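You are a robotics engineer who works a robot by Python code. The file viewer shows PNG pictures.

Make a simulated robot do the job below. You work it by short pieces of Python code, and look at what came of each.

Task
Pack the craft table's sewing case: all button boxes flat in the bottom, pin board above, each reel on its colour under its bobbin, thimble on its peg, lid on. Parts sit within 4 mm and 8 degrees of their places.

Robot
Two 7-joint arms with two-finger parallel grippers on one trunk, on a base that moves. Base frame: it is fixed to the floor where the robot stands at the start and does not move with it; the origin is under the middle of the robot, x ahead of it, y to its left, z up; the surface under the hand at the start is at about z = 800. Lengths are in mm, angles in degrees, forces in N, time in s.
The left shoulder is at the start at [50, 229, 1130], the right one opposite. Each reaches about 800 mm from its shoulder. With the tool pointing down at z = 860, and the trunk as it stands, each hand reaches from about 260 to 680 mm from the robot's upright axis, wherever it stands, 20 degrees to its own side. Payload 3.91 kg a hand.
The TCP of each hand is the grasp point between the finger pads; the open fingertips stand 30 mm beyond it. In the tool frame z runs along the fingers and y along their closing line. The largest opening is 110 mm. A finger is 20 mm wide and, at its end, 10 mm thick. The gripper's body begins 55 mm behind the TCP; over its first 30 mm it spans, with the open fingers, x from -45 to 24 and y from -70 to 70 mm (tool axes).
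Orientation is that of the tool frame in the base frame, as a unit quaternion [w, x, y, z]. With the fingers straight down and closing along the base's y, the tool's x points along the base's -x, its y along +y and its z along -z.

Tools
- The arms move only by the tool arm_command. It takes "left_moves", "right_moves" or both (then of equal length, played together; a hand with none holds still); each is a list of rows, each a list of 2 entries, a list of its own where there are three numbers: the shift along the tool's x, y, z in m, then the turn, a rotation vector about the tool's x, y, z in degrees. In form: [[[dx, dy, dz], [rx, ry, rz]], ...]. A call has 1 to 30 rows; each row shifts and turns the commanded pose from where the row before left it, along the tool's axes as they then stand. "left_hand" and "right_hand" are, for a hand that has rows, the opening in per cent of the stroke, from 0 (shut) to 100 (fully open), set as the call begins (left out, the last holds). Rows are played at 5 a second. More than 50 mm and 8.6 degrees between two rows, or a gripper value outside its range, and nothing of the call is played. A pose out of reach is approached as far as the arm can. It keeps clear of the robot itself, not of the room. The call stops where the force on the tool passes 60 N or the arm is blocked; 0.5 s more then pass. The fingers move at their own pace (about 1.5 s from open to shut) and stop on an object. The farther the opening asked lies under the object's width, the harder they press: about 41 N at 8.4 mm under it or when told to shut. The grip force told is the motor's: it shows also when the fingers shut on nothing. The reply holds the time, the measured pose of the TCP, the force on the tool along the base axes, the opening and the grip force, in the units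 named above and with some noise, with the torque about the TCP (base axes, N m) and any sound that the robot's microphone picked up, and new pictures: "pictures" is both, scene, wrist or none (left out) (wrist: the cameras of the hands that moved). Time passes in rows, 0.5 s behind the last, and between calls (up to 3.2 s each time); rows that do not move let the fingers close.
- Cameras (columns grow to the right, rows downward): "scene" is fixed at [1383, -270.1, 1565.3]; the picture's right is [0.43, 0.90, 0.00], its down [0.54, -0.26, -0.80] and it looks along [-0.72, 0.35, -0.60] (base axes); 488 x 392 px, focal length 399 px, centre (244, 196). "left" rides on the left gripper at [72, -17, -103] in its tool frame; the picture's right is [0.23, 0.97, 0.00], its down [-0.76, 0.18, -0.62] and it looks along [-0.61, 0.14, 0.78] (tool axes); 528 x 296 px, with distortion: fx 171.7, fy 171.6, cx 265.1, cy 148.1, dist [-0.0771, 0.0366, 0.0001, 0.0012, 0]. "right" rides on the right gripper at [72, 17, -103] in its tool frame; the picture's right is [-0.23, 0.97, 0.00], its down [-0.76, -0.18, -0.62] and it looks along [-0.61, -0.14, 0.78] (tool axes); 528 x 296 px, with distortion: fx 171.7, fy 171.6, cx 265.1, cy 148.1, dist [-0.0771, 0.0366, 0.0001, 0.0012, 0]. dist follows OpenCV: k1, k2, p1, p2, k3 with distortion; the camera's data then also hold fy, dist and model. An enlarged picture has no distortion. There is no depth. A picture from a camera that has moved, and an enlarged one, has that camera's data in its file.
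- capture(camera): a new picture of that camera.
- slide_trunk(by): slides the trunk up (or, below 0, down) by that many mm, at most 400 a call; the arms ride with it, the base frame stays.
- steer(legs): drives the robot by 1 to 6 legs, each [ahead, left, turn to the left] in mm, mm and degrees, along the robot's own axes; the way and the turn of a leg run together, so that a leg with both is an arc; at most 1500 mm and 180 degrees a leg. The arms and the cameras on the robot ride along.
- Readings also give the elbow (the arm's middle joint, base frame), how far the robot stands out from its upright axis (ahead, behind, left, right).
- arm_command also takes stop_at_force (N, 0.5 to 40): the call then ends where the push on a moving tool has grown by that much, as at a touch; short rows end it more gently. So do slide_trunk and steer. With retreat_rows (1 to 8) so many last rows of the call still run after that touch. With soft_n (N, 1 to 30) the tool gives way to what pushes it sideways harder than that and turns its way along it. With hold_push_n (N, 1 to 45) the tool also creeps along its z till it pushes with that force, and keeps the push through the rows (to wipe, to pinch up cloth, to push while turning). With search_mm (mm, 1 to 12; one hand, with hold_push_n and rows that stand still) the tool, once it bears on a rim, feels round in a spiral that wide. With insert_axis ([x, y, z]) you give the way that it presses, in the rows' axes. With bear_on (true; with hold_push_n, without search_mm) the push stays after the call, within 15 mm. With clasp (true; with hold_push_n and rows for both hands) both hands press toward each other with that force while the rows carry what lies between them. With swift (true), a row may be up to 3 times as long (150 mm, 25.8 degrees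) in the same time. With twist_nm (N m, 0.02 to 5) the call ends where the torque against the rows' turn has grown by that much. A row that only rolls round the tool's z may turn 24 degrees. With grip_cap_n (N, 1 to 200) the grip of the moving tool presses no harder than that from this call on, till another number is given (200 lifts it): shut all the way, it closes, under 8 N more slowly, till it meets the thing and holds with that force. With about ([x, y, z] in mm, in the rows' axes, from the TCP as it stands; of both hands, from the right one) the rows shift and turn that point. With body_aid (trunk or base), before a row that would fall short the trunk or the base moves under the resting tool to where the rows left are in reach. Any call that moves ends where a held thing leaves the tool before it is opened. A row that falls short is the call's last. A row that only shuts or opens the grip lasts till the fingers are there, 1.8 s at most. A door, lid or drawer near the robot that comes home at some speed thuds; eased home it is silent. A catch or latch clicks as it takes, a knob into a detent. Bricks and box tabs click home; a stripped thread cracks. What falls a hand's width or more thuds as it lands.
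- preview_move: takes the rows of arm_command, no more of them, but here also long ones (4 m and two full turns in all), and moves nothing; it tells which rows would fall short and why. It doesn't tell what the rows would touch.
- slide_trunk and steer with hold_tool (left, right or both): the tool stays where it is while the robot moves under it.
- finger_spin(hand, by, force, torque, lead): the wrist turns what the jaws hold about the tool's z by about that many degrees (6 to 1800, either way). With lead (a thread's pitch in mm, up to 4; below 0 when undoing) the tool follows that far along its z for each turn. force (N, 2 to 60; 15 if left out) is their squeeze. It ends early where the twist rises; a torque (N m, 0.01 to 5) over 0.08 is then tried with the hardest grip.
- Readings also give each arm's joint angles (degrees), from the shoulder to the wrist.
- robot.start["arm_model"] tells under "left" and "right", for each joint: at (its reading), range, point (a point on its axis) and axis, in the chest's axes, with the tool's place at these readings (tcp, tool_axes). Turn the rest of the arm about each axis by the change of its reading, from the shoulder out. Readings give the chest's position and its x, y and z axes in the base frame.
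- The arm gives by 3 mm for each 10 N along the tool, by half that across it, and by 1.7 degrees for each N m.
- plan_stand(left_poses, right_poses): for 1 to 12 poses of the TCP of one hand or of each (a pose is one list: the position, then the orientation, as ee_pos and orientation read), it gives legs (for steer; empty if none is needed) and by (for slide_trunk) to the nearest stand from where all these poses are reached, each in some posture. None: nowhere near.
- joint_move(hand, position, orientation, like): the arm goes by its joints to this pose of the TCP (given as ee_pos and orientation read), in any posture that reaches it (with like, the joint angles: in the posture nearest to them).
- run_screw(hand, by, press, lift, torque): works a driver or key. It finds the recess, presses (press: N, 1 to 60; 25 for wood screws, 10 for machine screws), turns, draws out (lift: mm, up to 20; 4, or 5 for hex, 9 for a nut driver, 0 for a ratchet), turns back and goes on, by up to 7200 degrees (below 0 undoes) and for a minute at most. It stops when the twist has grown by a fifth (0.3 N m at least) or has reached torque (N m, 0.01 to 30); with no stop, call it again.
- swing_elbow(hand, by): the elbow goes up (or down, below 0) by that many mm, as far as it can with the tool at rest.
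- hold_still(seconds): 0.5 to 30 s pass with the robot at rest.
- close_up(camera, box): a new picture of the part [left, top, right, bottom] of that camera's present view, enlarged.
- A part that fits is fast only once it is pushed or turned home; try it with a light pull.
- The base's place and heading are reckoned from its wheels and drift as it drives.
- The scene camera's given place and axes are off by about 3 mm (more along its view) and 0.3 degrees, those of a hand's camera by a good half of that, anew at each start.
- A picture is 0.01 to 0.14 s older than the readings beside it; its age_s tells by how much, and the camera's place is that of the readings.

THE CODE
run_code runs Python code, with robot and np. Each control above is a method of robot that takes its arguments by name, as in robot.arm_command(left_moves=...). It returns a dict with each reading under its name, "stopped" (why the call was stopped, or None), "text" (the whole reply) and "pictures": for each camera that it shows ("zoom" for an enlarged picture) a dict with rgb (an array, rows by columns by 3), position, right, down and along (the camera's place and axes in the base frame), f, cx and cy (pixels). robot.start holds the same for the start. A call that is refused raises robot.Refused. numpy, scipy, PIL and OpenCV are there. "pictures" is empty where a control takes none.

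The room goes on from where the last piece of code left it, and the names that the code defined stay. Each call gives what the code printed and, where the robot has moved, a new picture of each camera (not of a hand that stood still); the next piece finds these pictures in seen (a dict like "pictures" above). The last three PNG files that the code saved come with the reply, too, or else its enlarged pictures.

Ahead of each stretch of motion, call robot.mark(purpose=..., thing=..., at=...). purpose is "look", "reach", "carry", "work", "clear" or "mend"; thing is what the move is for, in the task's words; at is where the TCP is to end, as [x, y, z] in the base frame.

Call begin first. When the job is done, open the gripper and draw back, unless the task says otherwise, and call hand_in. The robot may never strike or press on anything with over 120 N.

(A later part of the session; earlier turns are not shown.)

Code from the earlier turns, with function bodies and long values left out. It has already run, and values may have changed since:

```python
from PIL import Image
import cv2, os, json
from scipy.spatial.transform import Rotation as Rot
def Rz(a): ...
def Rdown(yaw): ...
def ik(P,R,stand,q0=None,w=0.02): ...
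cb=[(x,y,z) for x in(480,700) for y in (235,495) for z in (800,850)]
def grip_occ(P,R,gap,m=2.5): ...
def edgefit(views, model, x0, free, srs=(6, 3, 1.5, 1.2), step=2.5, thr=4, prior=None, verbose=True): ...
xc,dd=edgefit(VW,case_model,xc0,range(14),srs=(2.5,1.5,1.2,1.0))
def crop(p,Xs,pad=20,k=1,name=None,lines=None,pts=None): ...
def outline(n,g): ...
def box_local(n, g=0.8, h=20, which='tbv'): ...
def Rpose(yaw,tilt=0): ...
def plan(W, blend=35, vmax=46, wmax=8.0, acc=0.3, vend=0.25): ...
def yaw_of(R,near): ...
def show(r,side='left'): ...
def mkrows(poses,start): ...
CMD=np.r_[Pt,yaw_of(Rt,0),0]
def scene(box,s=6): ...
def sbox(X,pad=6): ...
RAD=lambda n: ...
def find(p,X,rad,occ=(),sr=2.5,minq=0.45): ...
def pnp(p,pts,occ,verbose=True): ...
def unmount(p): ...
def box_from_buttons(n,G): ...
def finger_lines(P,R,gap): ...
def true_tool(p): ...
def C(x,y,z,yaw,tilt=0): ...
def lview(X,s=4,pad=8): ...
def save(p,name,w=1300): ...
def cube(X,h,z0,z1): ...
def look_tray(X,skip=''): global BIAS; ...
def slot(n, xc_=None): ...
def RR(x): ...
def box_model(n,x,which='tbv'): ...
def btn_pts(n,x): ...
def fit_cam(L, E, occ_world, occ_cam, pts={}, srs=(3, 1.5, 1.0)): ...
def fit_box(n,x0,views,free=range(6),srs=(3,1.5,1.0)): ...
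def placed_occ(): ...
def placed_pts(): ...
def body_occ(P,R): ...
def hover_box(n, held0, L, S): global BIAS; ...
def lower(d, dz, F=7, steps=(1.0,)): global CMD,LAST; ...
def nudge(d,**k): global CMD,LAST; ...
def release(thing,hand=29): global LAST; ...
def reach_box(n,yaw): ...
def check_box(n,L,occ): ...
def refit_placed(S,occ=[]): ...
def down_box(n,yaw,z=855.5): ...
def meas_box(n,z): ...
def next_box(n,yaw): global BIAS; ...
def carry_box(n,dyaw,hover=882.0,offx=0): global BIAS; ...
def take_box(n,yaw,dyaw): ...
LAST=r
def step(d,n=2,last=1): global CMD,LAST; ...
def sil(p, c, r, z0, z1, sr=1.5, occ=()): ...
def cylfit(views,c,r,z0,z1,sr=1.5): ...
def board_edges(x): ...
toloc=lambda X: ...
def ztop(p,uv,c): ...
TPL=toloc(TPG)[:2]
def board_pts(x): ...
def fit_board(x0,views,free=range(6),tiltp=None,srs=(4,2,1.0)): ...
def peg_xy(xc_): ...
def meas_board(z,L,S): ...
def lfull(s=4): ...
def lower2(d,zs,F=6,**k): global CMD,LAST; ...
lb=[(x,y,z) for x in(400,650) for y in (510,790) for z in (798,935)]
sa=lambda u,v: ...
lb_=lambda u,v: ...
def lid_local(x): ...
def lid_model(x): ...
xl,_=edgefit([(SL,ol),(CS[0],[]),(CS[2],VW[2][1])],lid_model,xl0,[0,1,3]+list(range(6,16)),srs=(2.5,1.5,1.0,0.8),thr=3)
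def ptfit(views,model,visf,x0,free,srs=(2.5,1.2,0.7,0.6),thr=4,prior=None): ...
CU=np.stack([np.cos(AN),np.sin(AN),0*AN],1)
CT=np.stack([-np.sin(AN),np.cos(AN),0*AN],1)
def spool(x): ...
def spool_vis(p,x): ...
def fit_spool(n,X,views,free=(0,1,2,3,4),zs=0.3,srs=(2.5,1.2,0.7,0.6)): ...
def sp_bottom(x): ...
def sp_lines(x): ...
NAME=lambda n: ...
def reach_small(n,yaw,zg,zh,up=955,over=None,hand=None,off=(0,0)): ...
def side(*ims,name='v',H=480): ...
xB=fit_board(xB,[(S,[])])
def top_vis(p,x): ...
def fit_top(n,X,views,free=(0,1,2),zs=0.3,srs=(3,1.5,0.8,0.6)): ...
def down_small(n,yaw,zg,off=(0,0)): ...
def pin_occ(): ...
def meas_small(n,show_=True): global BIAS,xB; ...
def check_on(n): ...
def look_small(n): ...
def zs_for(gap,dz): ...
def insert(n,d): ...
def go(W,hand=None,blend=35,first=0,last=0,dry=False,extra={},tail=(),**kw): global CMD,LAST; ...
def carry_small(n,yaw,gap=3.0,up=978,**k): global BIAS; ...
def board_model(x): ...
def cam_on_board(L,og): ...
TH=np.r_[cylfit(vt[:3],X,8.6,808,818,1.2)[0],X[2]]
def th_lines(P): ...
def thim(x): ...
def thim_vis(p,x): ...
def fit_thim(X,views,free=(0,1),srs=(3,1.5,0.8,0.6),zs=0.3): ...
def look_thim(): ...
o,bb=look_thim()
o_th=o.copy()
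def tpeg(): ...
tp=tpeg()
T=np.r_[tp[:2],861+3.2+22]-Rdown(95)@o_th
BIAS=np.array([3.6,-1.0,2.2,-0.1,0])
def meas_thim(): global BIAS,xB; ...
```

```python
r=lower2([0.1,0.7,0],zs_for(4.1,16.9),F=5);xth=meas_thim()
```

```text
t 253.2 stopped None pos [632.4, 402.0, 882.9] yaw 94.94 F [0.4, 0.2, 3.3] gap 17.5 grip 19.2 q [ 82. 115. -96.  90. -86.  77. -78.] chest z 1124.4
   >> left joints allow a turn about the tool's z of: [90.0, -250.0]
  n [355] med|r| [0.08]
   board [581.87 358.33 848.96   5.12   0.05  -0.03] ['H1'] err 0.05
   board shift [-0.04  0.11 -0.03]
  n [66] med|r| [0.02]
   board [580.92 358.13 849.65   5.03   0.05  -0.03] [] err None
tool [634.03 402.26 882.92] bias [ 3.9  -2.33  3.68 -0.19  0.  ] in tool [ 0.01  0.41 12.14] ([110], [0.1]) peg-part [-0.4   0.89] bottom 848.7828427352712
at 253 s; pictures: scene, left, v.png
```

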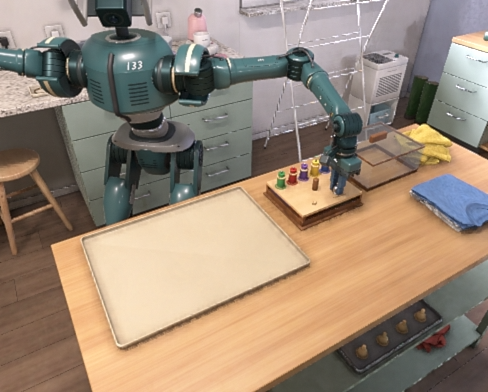

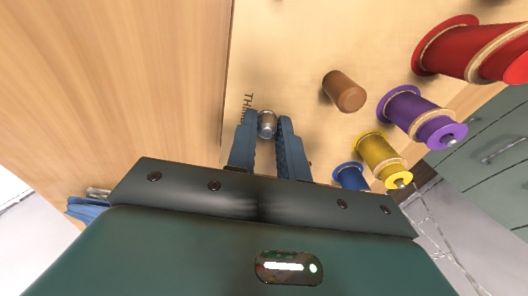

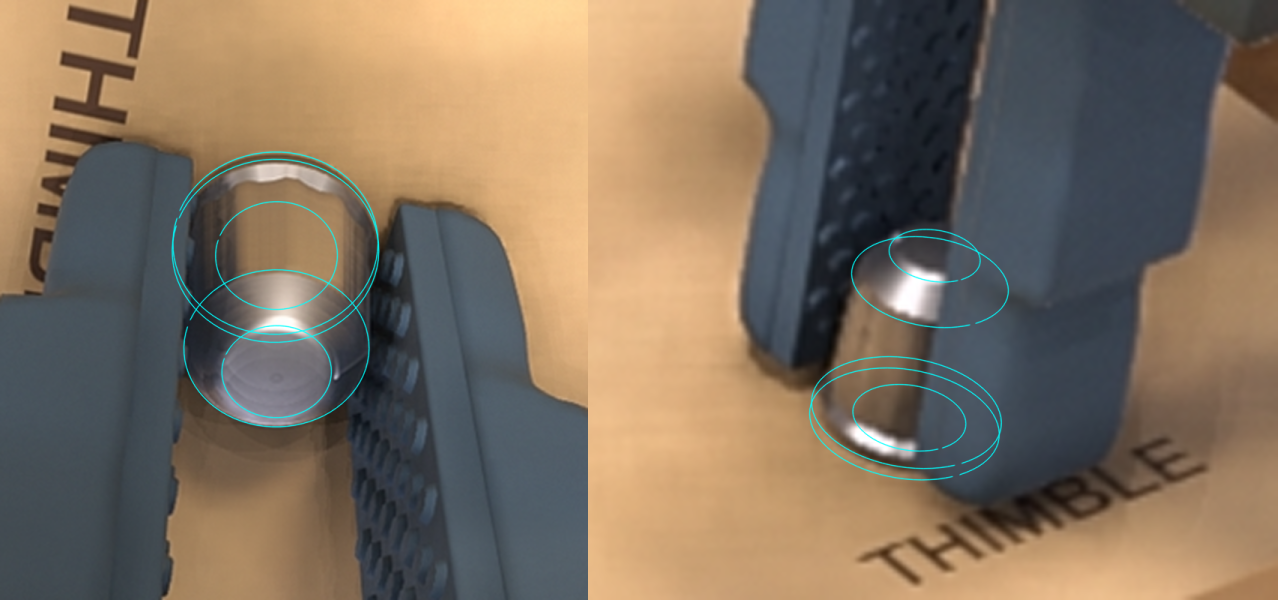

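```python
BIAS=np.array([3.2,-0.5,3.2,-0.15,0])
for tilt in(0,-8):
    zt=Rpose(95.25,tilt)[:,2];g=np.r_[xl[:2],920]-20*zt;e=np.r_[xc[:2],927]-20*zt
    seq=[np.r_[CMD[:2],985,CMD[3:]],C(g[0],g[1],985,95.25,tilt),C(*g,95.25,tilt),C(g[0],g[1],g[2]+125,95.25,tilt),C(e[0],e[1],g[2]+125,95.25,tilt),C(*e,95.25,tilt),C(e[0],e[1],1020,95.25,tilt)]
    print(tilt,g,robot.preview_move(left_moves=mkrows(seq,CMD))['text'])
    for s_ in seq[2:6]: print('  ',ik(s_[:3],Rpose(*s_[3:]),(104,-44.5,-33.6,1128),q0=np.array(LAST['left_joint angles']))[0].round(0))
```

```text
0 [510.48 650.16 940.  ] every row is in reach
   [  84.  121.  -93.   43.  -82.   87. -129.]
   [  62.  120.  -68.   34.  -80.   99. -133.]
   [ 79. 123. -63. 103. -80. 106. -67.]
   [ 80. 125. -85. 108. -86.  85. -68.]
-8 [510.74 647.39 939.81] every row is in reach
   [  81.  126.  -94.   56.  -86.   80. -120.]
   [  65.  126.  -71.   50.  -84.   93. -124.]
   [ 77. 121. -61. 107. -86. 108. -64.]
   [ 79. 123. -84. 112. -93.  88. -62.]
at 253 s; pictures: scene
```

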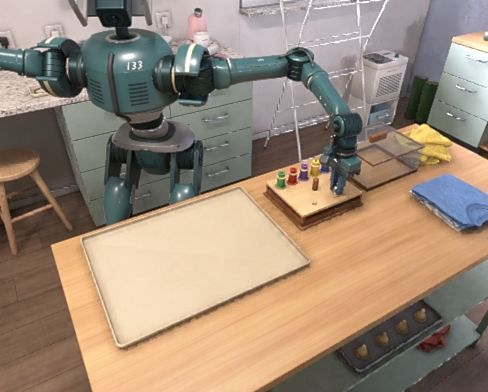

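```python
release('thimble',hand=30)
robot.mark(purpose='reach',thing='lid',at=[xl[0],xl[1],940.5])
go([np.r_[CMD[:2],992,CMD[3:]],C(xl[0],xl[1],992,95.25),C(xl[0],xl[1],970,95.25)],blend=[(40,60),(50,20)],last=1,extra=dict(grip_cap_n=200))
def look_lid(xl_):
    L=lfull(4);Pt,Rt=true_tool(L);og=grip_occ(Pt,Rt,LAST['left_finger_gap'],1.5);S=scene(sbox(lb+cb))
    xs,_=edgefit([(S,og+body_occ(Pt,Rt))],lid_model,xl_,[0,1,3],srs=(2.5,1.5,1.0),thr=3);print('lid moved',xs[[0,1,3]]-xl_[[0,1,3]])
    xh,_=edgefit([(L,og)],lid_model,xs,[0,1,2,3],srs=(3,1.5,1.0),thr=3,prior=lambda x:np.array([(x[2]-xs[2]-1)*0.5]));d=xh[:3]-xs[:3];Pt=Pt-d
    print('off',d,xh[3]-xs[3],'tool',Pt,'bias',Pt-CMD[:3],'yaw rel',yaw_of(Rt,95)-xh[3],'handle in tool',Rt.T@(np.r_[xs[:2],920]-Pt))
    crop(L,cube(xs,120,800,930),0,0.6,'l',lines=lid_model(xh)[0]);save(S,'s');return xs,Pt,S
xs_,Pt,S=look_lid(xl)
x_,q=fit_thim(tpeg()+[0,0,22],[(S,[])],srs=(1.5,0.8,0.6));print('thimble off peg',x_[:2]-tpeg()[:2],q)
```

```text
released, gap 32.9 [0.6, 0.8, -0.6] None
13 rows
t 256.6 stopped None pos [509.5, 647.4, 969.3] yaw 95.27 F [0.0, 0.5, -0.5] gap 32.9 grip 0.0 q [  85.  121.  -84.   43.  -89.   93. -129.] chest z 1129.4
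   >> left joints allow a turn about the tool's z of: [40.0, -300.0]
  n [1833] med|r| [0.08]
lid moved [-0.06  0.04 -0.01]
  n [1001] med|r| [0.07]
off [-1.05 -3.14  1.19] -0.1671506205024631 tool [510.04 651.15 968.68] bias [2.76 0.5  1.88] yaw rel 90.1422117113564 handle in tool [ 0.86 -0.45 48.68]
thimble off peg [0.27 0.18] ([126], [0.2])
at 257 s; pictures: scene, left, l.png, s.png
```

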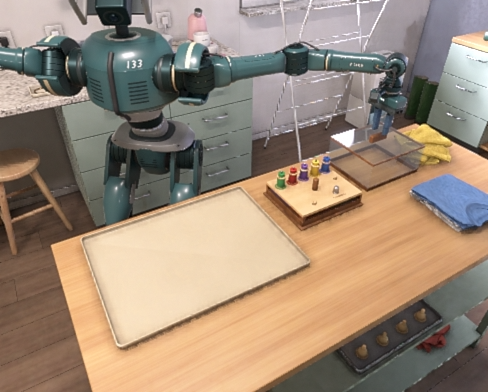

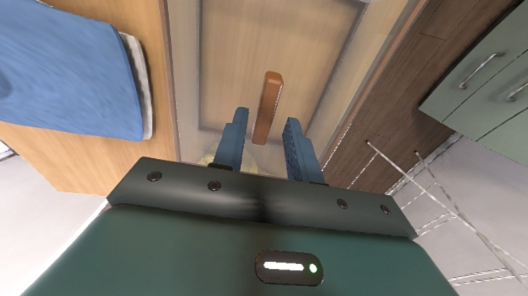

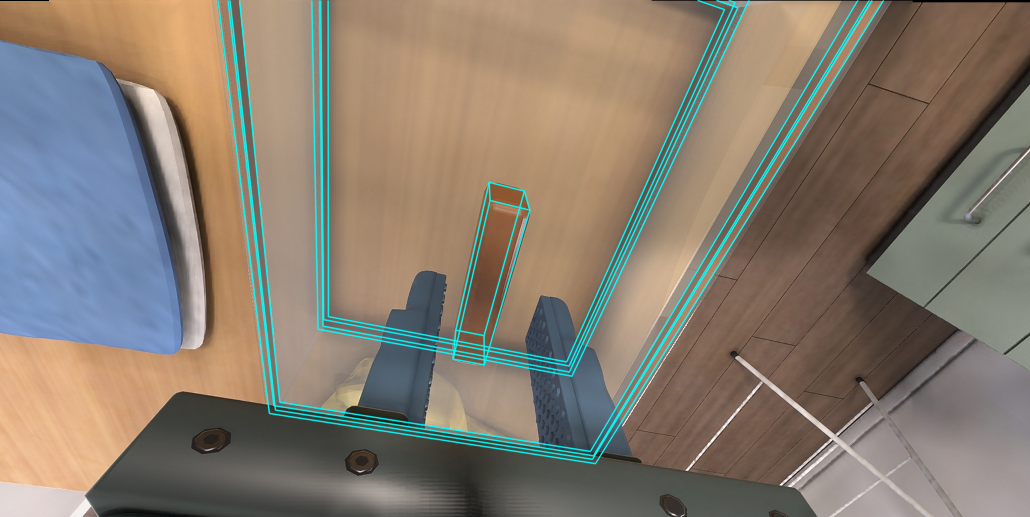

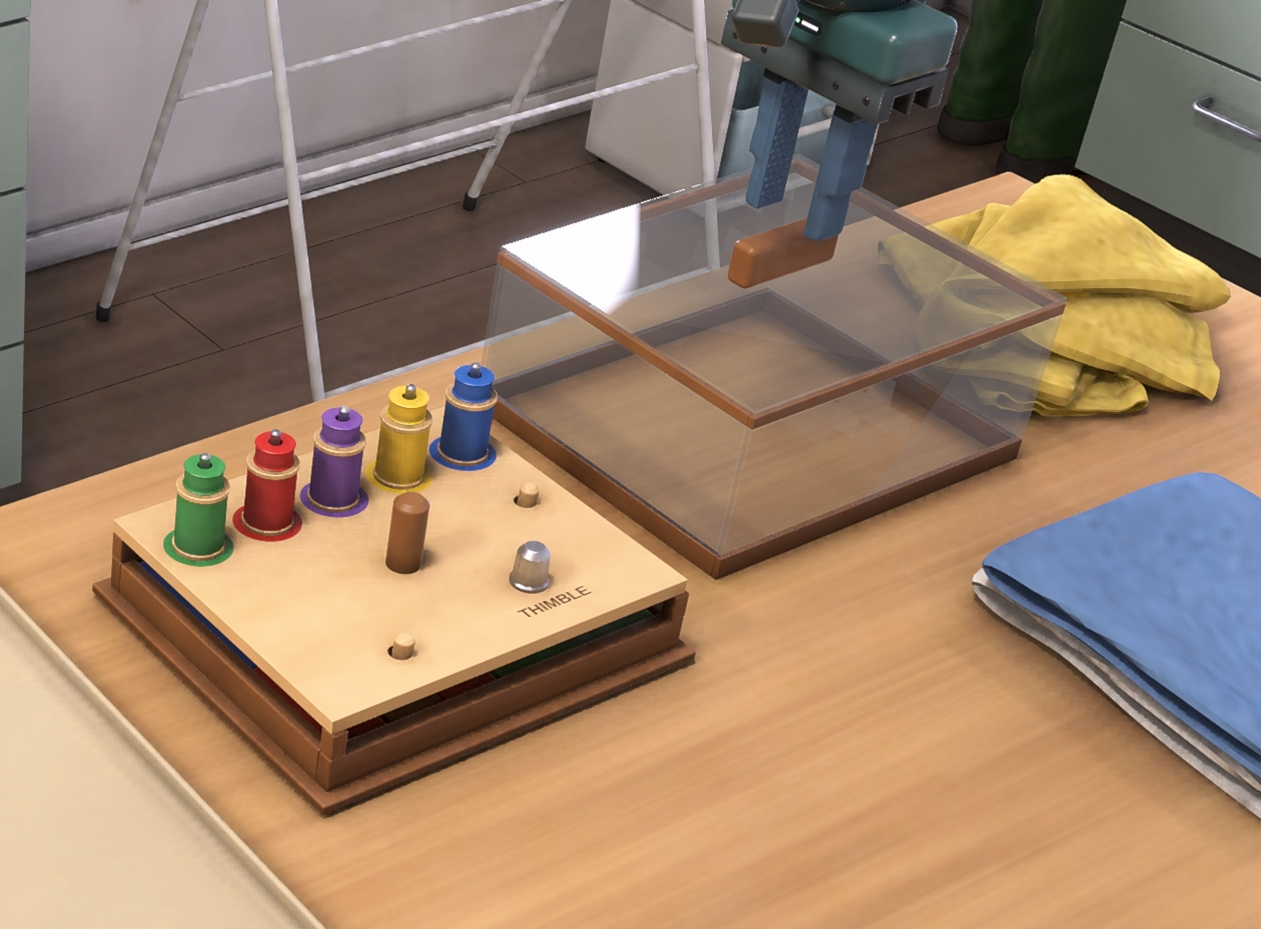

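```python
BIAS=np.array([2.9,0.2,2.2,0.1,0])
go([C(xl[0],xl[1],940.5,95.25)],vmax=16,acc=0.5)
xs_,Ptg,S=look_lid(xl)
```

```text
4 rows
t 257.7 stopped None pos [508.7, 647.0, 940.7] yaw 95.51 F [0.2, -0.2, 0.1] gap 32.9 grip 0.0 q [  89.  121.  -90.   44.  -89.   90. -128.] chest z 1129.4
   >> left joints allow a turn about the tool's z of: [40.0, -300.0]
  n [1768] med|r| [0.08]
lid moved [-0.07  0.04 -0.01]
  n [939] med|r| [0.09]
off [-1.42 -3.05  1.52] -0.13282051305460385 tool [511.04 649.36 939.79] bias [ 3.46 -0.6   1.49] yaw rel 90.15802464372162 handle in tool [-0.88  0.47 19.8 ]
at 258 s; pictures: scene, left, l.png, s.png
```

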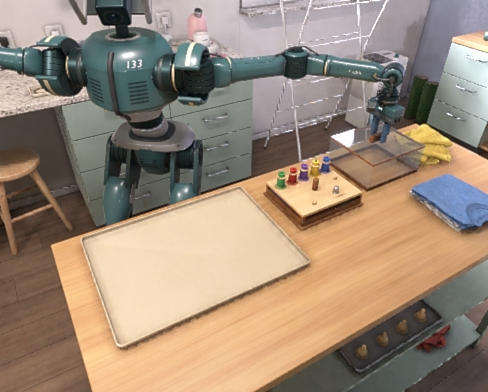

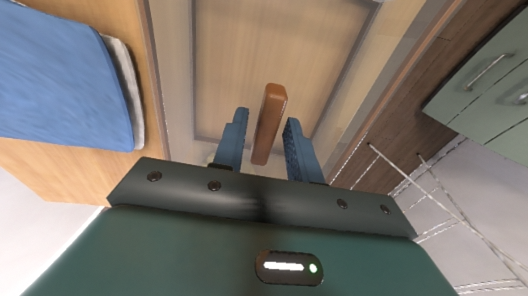

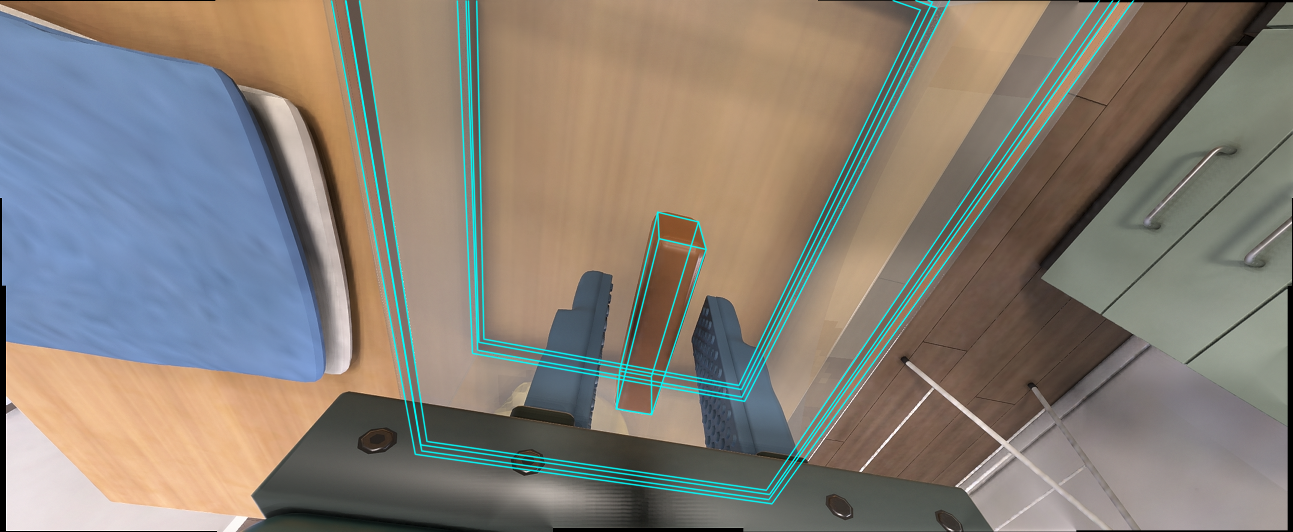

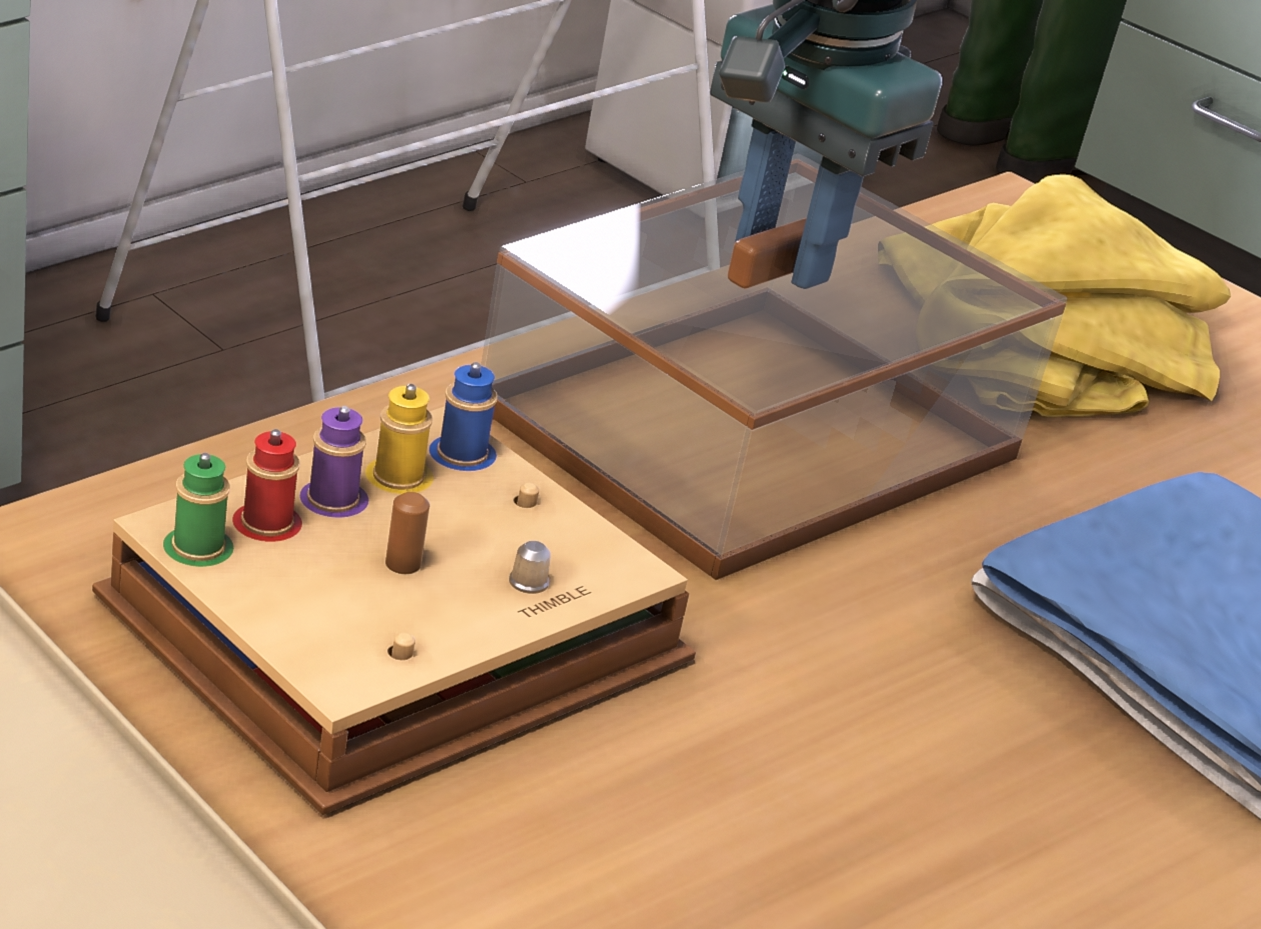

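```python
S=scene(sbox(lb+cb));save(S,'s')
L=lfull(2);save(L,'l')
BIAS=np.array([3.4,-1.3,2.8,-0.1,0])
tx,ty=582.9,358.05
W=[np.r_[CMD[:2],1064,CMD[3:]],C(tx,ty,1066,95.25),C(tx,ty,995,95.25)]
poses=go(W,hand=0,first=1,last=1,tail=(3.4,2.4,1.6,1.0,0.6),blend=[(45,45),(50,14)],vmax=38,dry=True)
for p in poses: print((p+BIAS).round(1))
```

```text
23 rows; every row is in reach
[511.  648.7 951.1  95.1   0. ]
[511.  648.7 971.4  95.1   0. ]
[ 511.   648.7 1001.9   95.1    0. ]
[ 511.4  647.  1037.8   95.1    0. ]
[ 516.9  624.9 1063.6   95.1    0. ]
[ 525.4  590.3 1066.6   95.1    0. ]
[ 534.1  555.4 1066.5   95.1    0. ]
[ 542.7  520.4 1066.4   95.1    0. ]
[ 551.4  485.5 1066.4   95.2    0. ]
[ 560.   450.5 1066.3   95.2    0. ]
[ 568.7  415.6 1066.2   95.2    0. ]
[ 577.2  381.1 1064.7   95.2    0. ]
[ 582.9  358.  1051.    95.2    0. ]
[ 582.9  358.  1028.2   95.2    0. ]
[ 582.9  358.  1012.5   95.2    0. ]
[ 582.9  358.  1004.    95.2    0. ]
[ 582.9  358.  1000.6   95.2    0. ]
[582.9 358.  998.2  95.2   0. ]
[582.9 358.  996.6  95.2   0. ]
[582.9 358.  995.6  95.2   0. ]
[582.9 358.  995.   95.2   0. ]
at 258 s; pictures: scene, s.png, l.png
```

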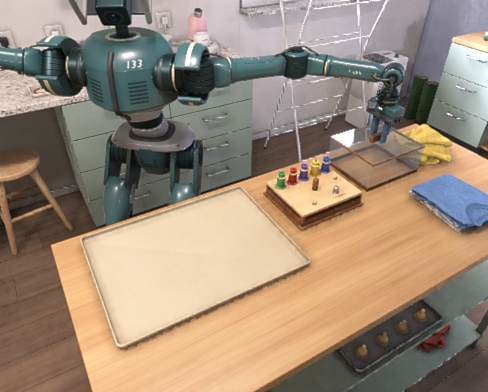

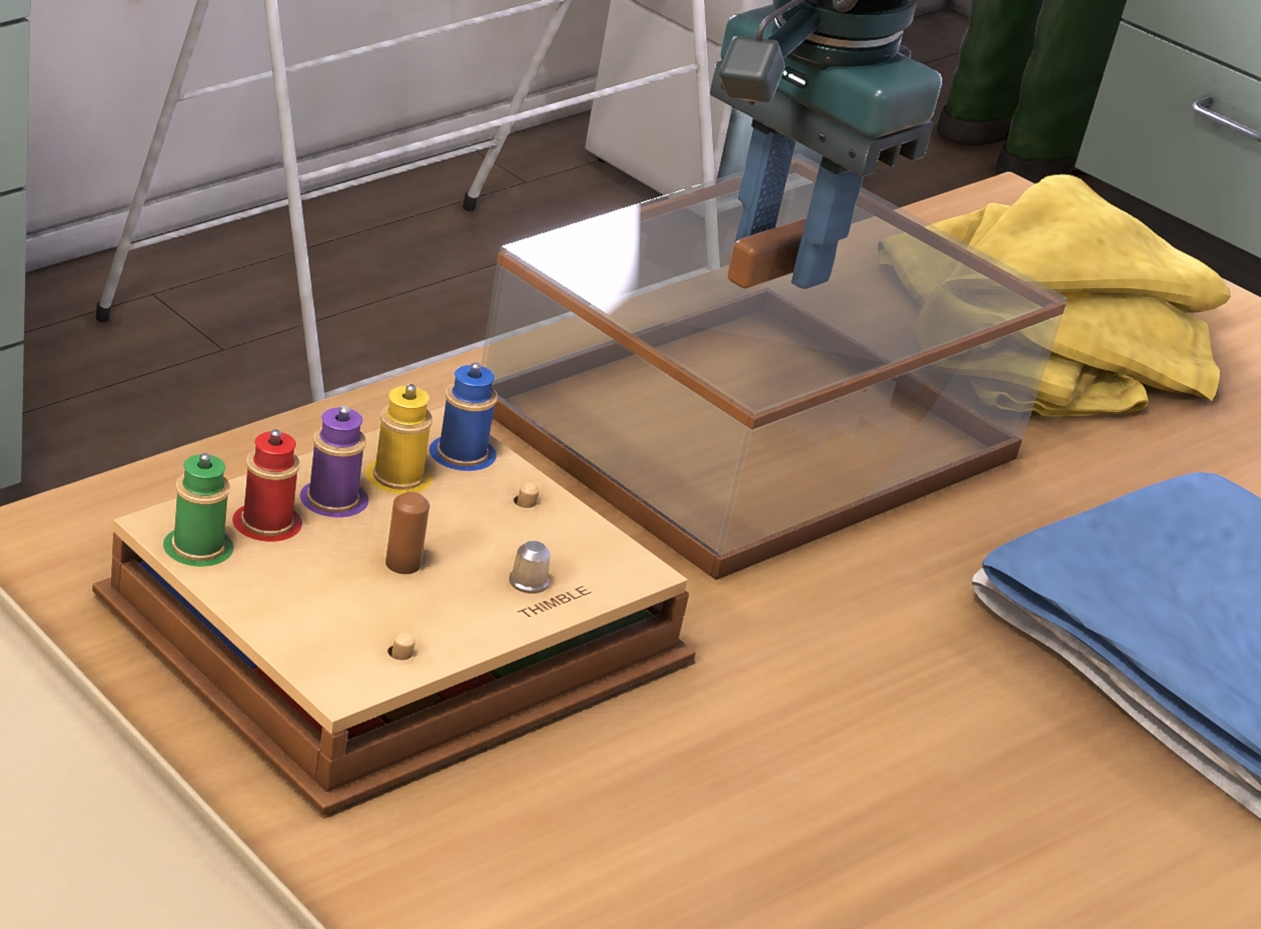

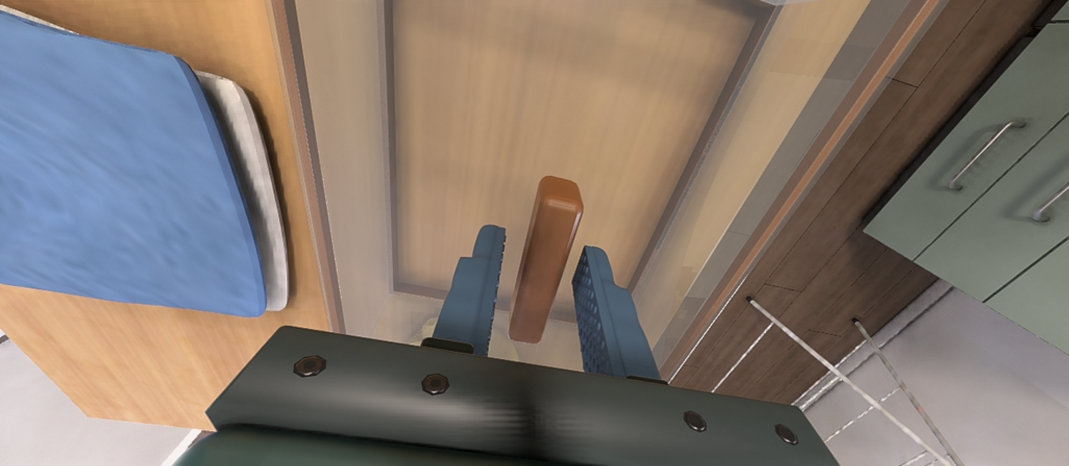

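```python
robot.mark(purpose='carry',thing='lid',at=[582.9,358.0,947])
r=go(W,hand=0,first=1,last=1,tail=(3.4,2.4,1.6,1.0,0.6),blend=[(45,45),(50,14)],vmax=38)
L=lfull(4);Pt,Rt=true_tool(L);og=grip_occ(Pt,Rt,LAST['left_finger_gap'],1.5)
x0=xl.copy();x0[:3]=[582.5,358.9,853]
S=scene(sbox(list(cube(x0,135,800,1010).reshape(-1,3)) if hasattr(cube(x0,135,800,1010),'reshape') else cube(x0,135,800,1010)))
save(S,'s');save(lfull(2),'l');print(Pt,yaw_of(Rt,95),Rt[:,2])
```

```text
23 rows
t 262.9 stopped None pos [582.7, 357.4, 994.5] yaw 95.51 F [0.9, 1.0, -4.9] gap 15.4 grip 40.9 q [ 68. 126. -72. 107. -77.  86. -69.] chest z 1132.0
   >> left joints allow a turn about the tool's z of: [100.0, -270.0]
[582.13 356.85 995.59] 95.26387887246221 [-0. -0. -1.]
at 263 s; pictures: scene, left, s.png, l.png
```

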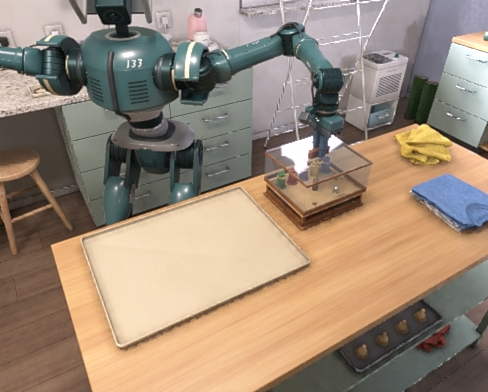

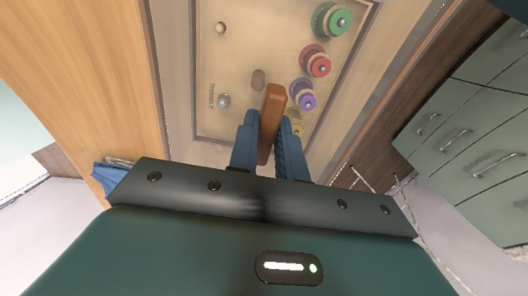

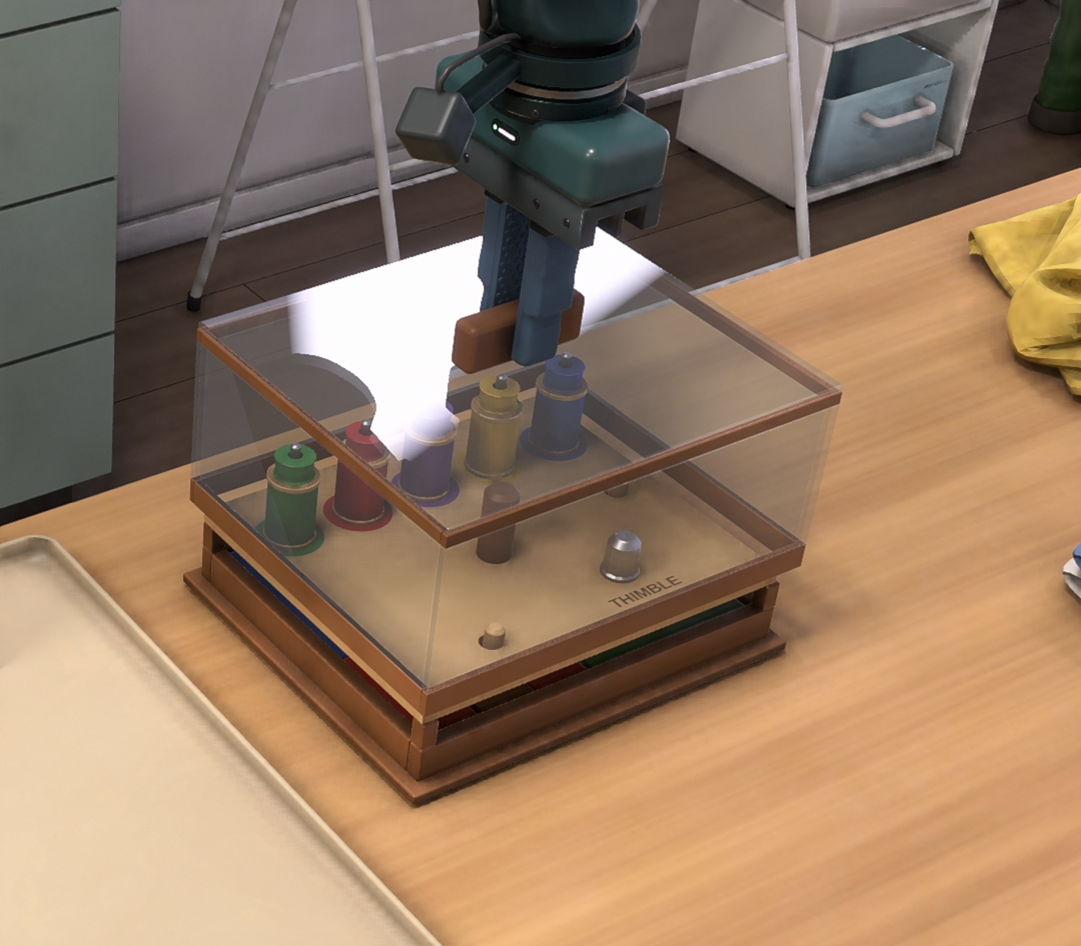

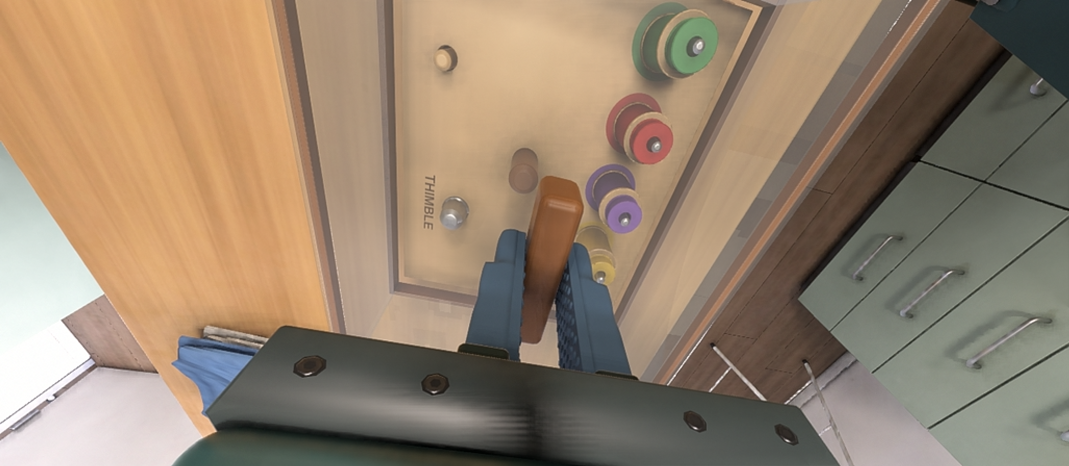

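```python
occ=og+body_occ(Pt,Rt)
xs,_=edgefit([(S,occ)],lid_model,x0,[0,1,2,3],srs=(3,1.5,1),thr=3);print('scene 4dof',xs[:6].round(2))
xs6,_=edgefit([(S,occ)],lid_model,xs,[0,1,2,3,4,5],srs=(2,1.5,1),thr=3);print('scene 6dof',xs6[:6].round(2))
for z in (852.5,853.5,854.5):
    x1=xs.copy();x1[2]=z;x1,_=edgefit([(S,occ)],lid_model,x1,[0,1,3],srs=(2,1.5,1),thr=3);print(z,x1[:6].round(2))
crop(S,cube(xs,125,800,990),0,1.3,'s',lines=lid_model(xs6)[0])
try:
    Lc=cam_on_board(L,og+lid_model(xs6)[1]);Pc,Rc=true_tool(Lc);print('tool by board',Pc,yaw_of(Rc,95),Rc[:,2])
    xh,_=edgefit([(Lc,grip_occ(Pc,Rc,LAST['left_finger_gap'],1.5))],lid_model,xs6,[0,1,2,3],srs=(3,1.5,1.0),thr=3);print('hand',xh[:6].round(2))
    xj,_=edgefit([(S,occ),(Lc,grip_occ(Pc,Rc,LAST['left_finger_gap'],1.5))],lid_model,xs6,[0,1,2,3,4,5],srs=(2,1.5,1.0),thr=3);print('joint',xj[:6].round(2))
    crop(Lc,cube(xs,120,850,980),0,0.7,'l',lines=list(lid_model(xh)[0]))
except Exception as e:
    import traceback;traceback.print_exc()
```

```text
n [1690] med|r| [0.11]
scene 4dof [582.17 359.48 852.65   5.21   0.     0.  ]
  n [1691] med|r| [0.07]
scene 6dof [581.81 359.61 852.53   5.22   0.03   0.11]
  n [1693] med|r| [0.11]
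852.5 [582.02 359.62 852.5    5.21   0.     0.  ]
  n [1700] med|r| [0.15]
853.5 [583.06 358.65 853.5    5.22   0.     0.  ]
  n [1705] med|r| [0.17]
854.5 [584.15 357.75 854.5    5.21   0.     0.  ]
  n [173] med|r| [0.12]
   board [580.99 356.49 849.16   5.16   0.05  -0.03] ['H1'] err 0.28
tool by board [583.05 358.59 995.38] 95.25604721716309 [-0. -0. -1.]
  n [954] med|r| [0.08]
hand [582.38 359.11 853.7    5.09   0.03   0.11]
  n [1695, 952] med|r| [0.12, 0.22]
joint [582.53 358.88 853.32   5.23  -0.     0.15]
at 263 s; pictures: s.png, l.png
```

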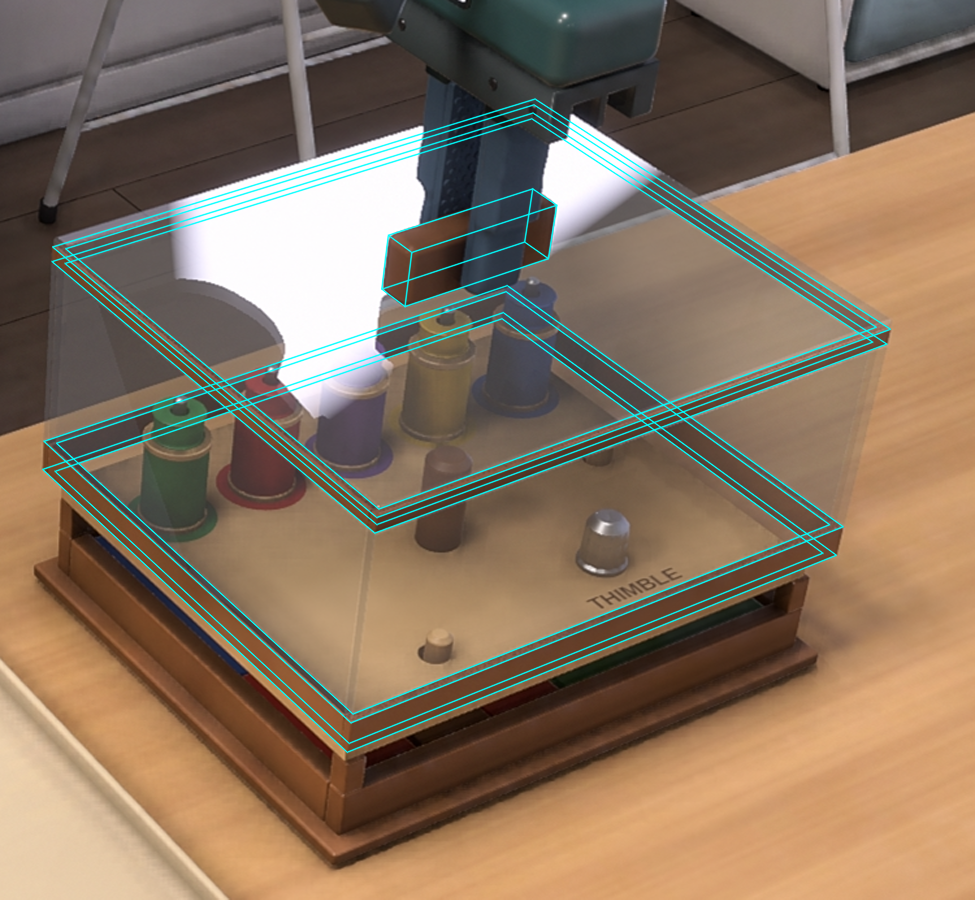

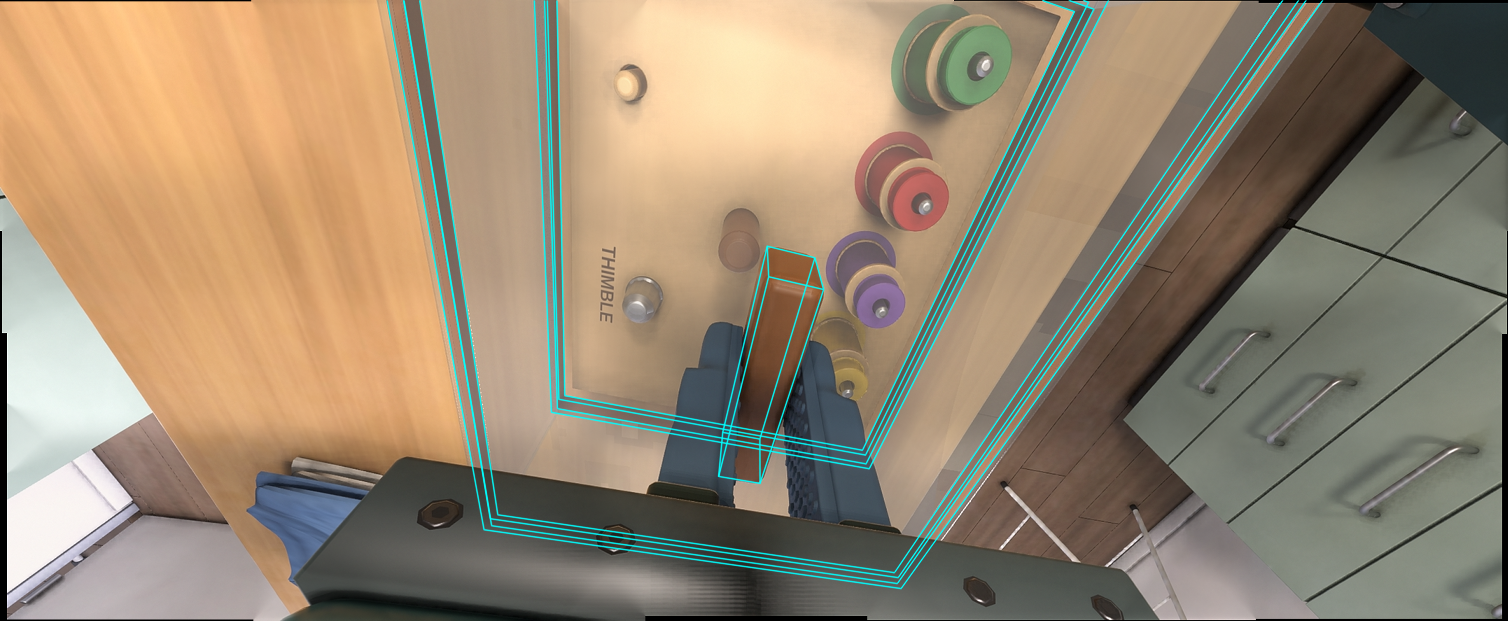

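```python
zs=[2,3.4,4.8,6.3,8.5,12.5,17.5,22.5,27.5,32.5,37.5,42,45.2,47.2,48.6,49.8,50.8,51.6,52.2]
r=lower2([0.1,-0.1,0],zs,F=10);print(r['left_wrist_torque'],CMD)
L=lfull(4);Pt,Rt=true_tool(L);og=grip_occ(Pt,Rt,LAST['left_finger_gap'],1.5);occ=og+body_occ(Pt,Rt)
x0=xl.copy();x0[:3]=[582.5,358.9,853.2-(995.59-Pt[2])]
S=scene(sbox(cube(x0,135,800,960)))
xs,_=edgefit([(S,occ)],lid_model,x0,[0,1,2,3,4,5],srs=(2,1.5,1),thr=3);print(x0[2],'scene',xs[:6].round(2))
save(S,'s')
```

```text
t 267.1 stopped stopped in row 19 (left hand): the force on the tool changed by as much as was asked; the commanded pose now lies on the row's line, as far along as the tool got pos [583.3, 355.8, 948.5] yaw 95.27 F [0.6, 0.2, -3.9] gap 15.4 grip 40.9 q [ 68. 125. -80. 108. -80.  79. -68.] chest z 1129.8
   >> left joints allow a turn about the tool's z of: [100.0, -290.0]
   >> stopped in row 19 (left hand): the force on the tool changed by as much as was asked; the commanded pose now lies on the row's line, as far along as the tool got
[0.06, -0.02, 0.01] [579.6  359.25 946.2   95.35   0.  ]
  n [1478] med|r| [0.11]
806.3825681179228 scene [582.72 358.55 805.84   5.25   0.03   0.07]
at 267 s; pictures: scene, left, s.png
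```

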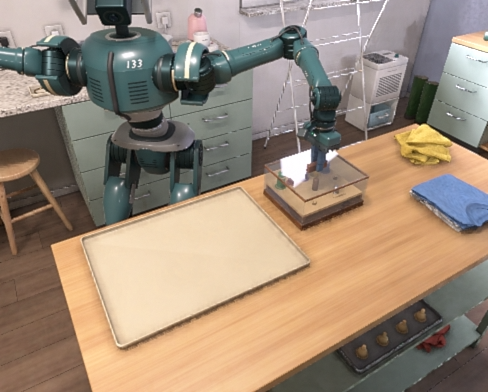

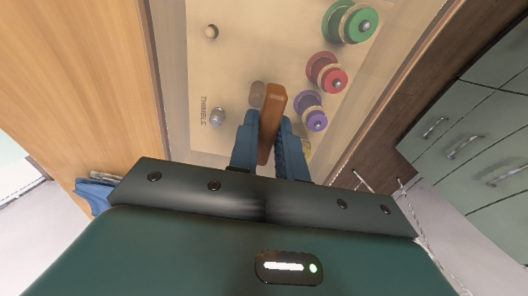

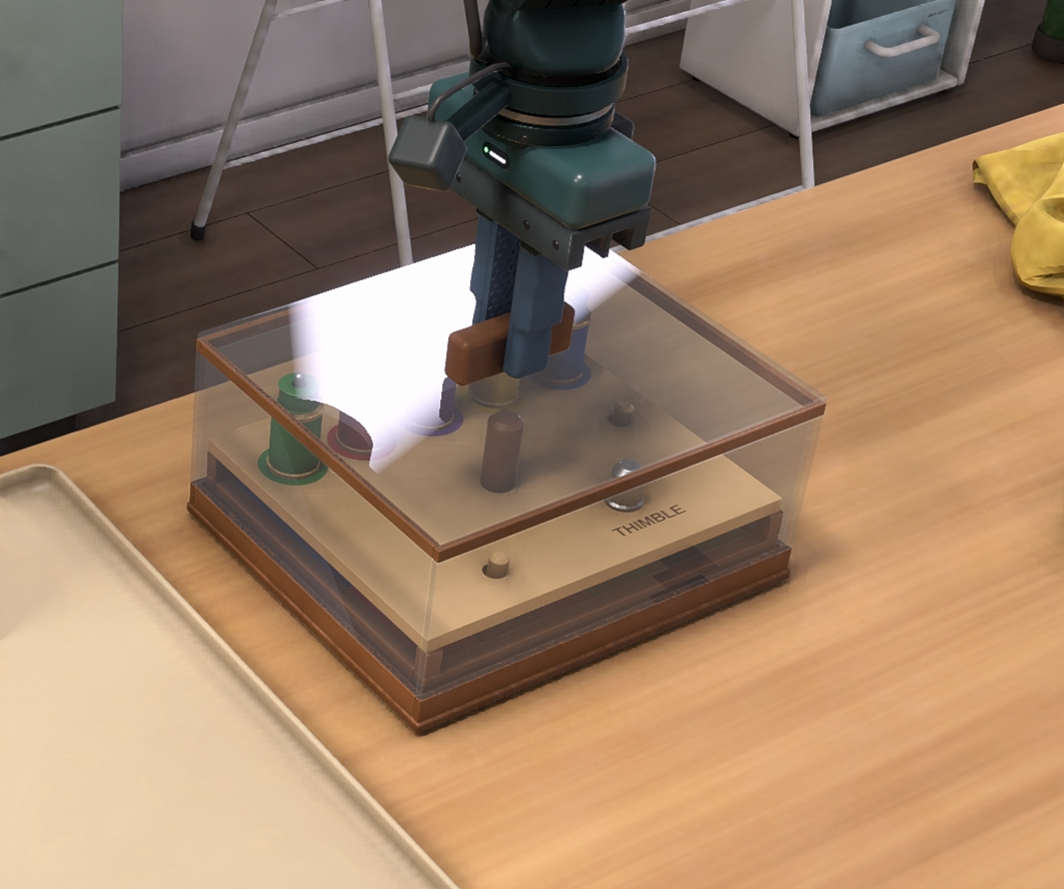

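```python
release('lid',hand=32)
robot.mark(purpose='clear',thing='lid',at=[490,350,1070])
r=go([np.r_[CMD[:2],1045,CMD[3:]],C(490,350,1070,95.25)],hand=100,blend=[(55,55)],vmax=40)
L=lfull(3);Pt,Rt=true_tool(L);og=grip_occ(Pt,Rt,LAST['left_finger_gap'],1.5);occ=og+body_occ(Pt,Rt)
x0=xl.copy();x0[:3]=[582.6,358.8,805]
S=scene(sbox(cube(x0,125,795,945)))
xs,_=edgefit([(S,occ)],lid_model,x0,[0,1,2,3,4,5],srs=(2,1.5,1),thr=3);print('lid',xs[:6].round(2),'case',xc[:3])
save(S,'s');save(L,'l')
```

```text
released, gap 35.5 [0.8, 1.2, -0.1] None
8 rows
t 269.9 stopped None pos [488.1, 347.9, 1068.6] yaw 95.11 F [0.6, 0.1, 0.3] gap 110.0 grip 0.1 q [ 72. 144. -62. 120. -69.  97. -70.] chest z 1129.9
   >> left joints allow a turn about the tool's z of: [100.0, -240.0]
  n [1567] med|r| [0.12]
lid [582.93 358.46 805.92   5.28  -0.     0.05] case [582.67 359.07   5.25]
at 270 s; pictures: scene, left, s.png, l.png
```

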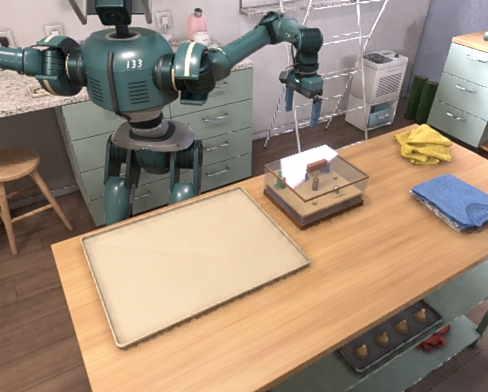

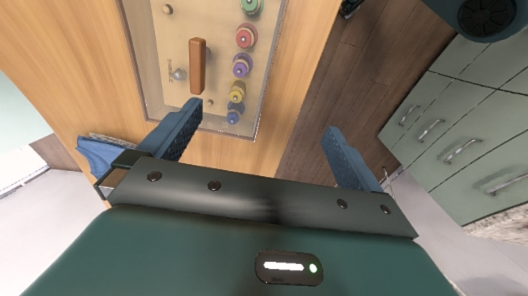

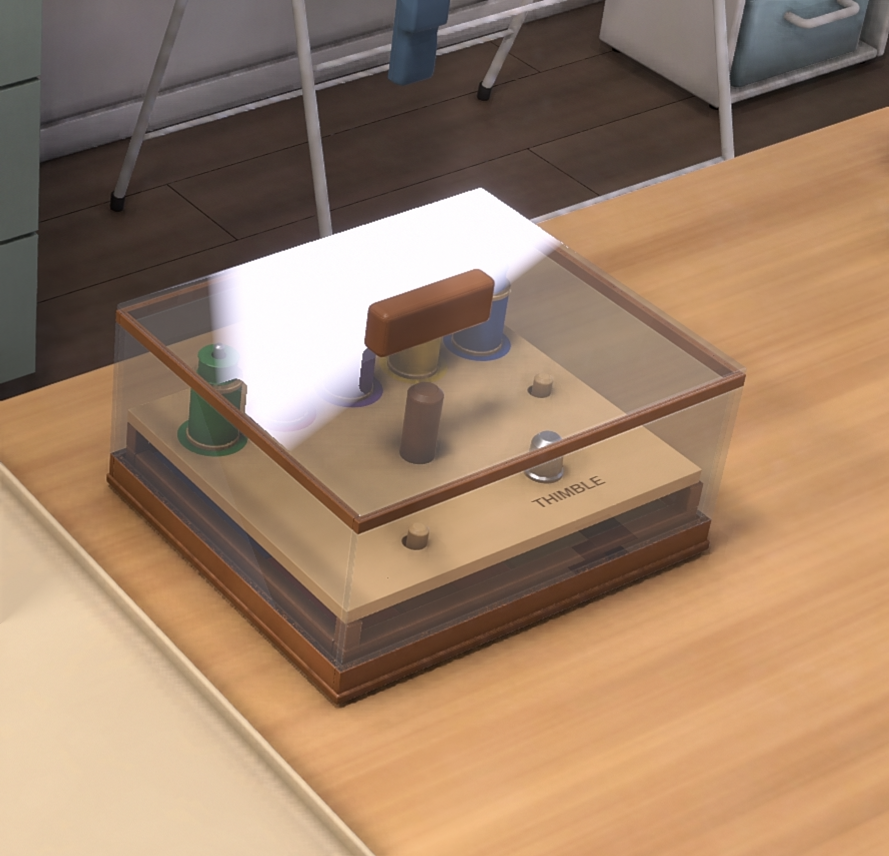

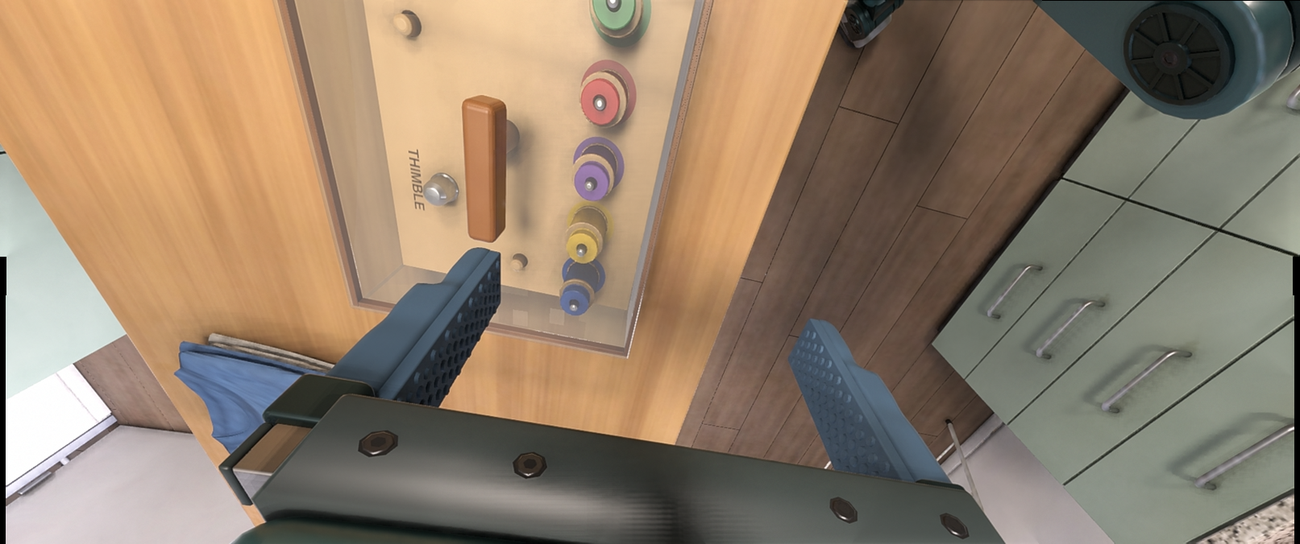

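```python
p=robot.capture(camera='scene')['pictures']['scene']
a=robot.start['pictures']['scene']['rgb']
im=np.concatenate([a,p['rgb']],1);Image.fromarray(cv2.resize(im,None,fx=1.6,fy=1.6,interpolation=cv2.INTER_CUBIC)).save('cmp.png')
R_=Rz(5.25)
pts=[np.r_[xc[:2],0]+R_@np.array([sx,sy,z]) for sx,sy in[(100,-117),(100,117),(-100,-117)] for z in(795,855)]
crop(S,pts,15,1.8,'seat')
```

```text
at 270 s; pictures: cmp.png, seat.png
```

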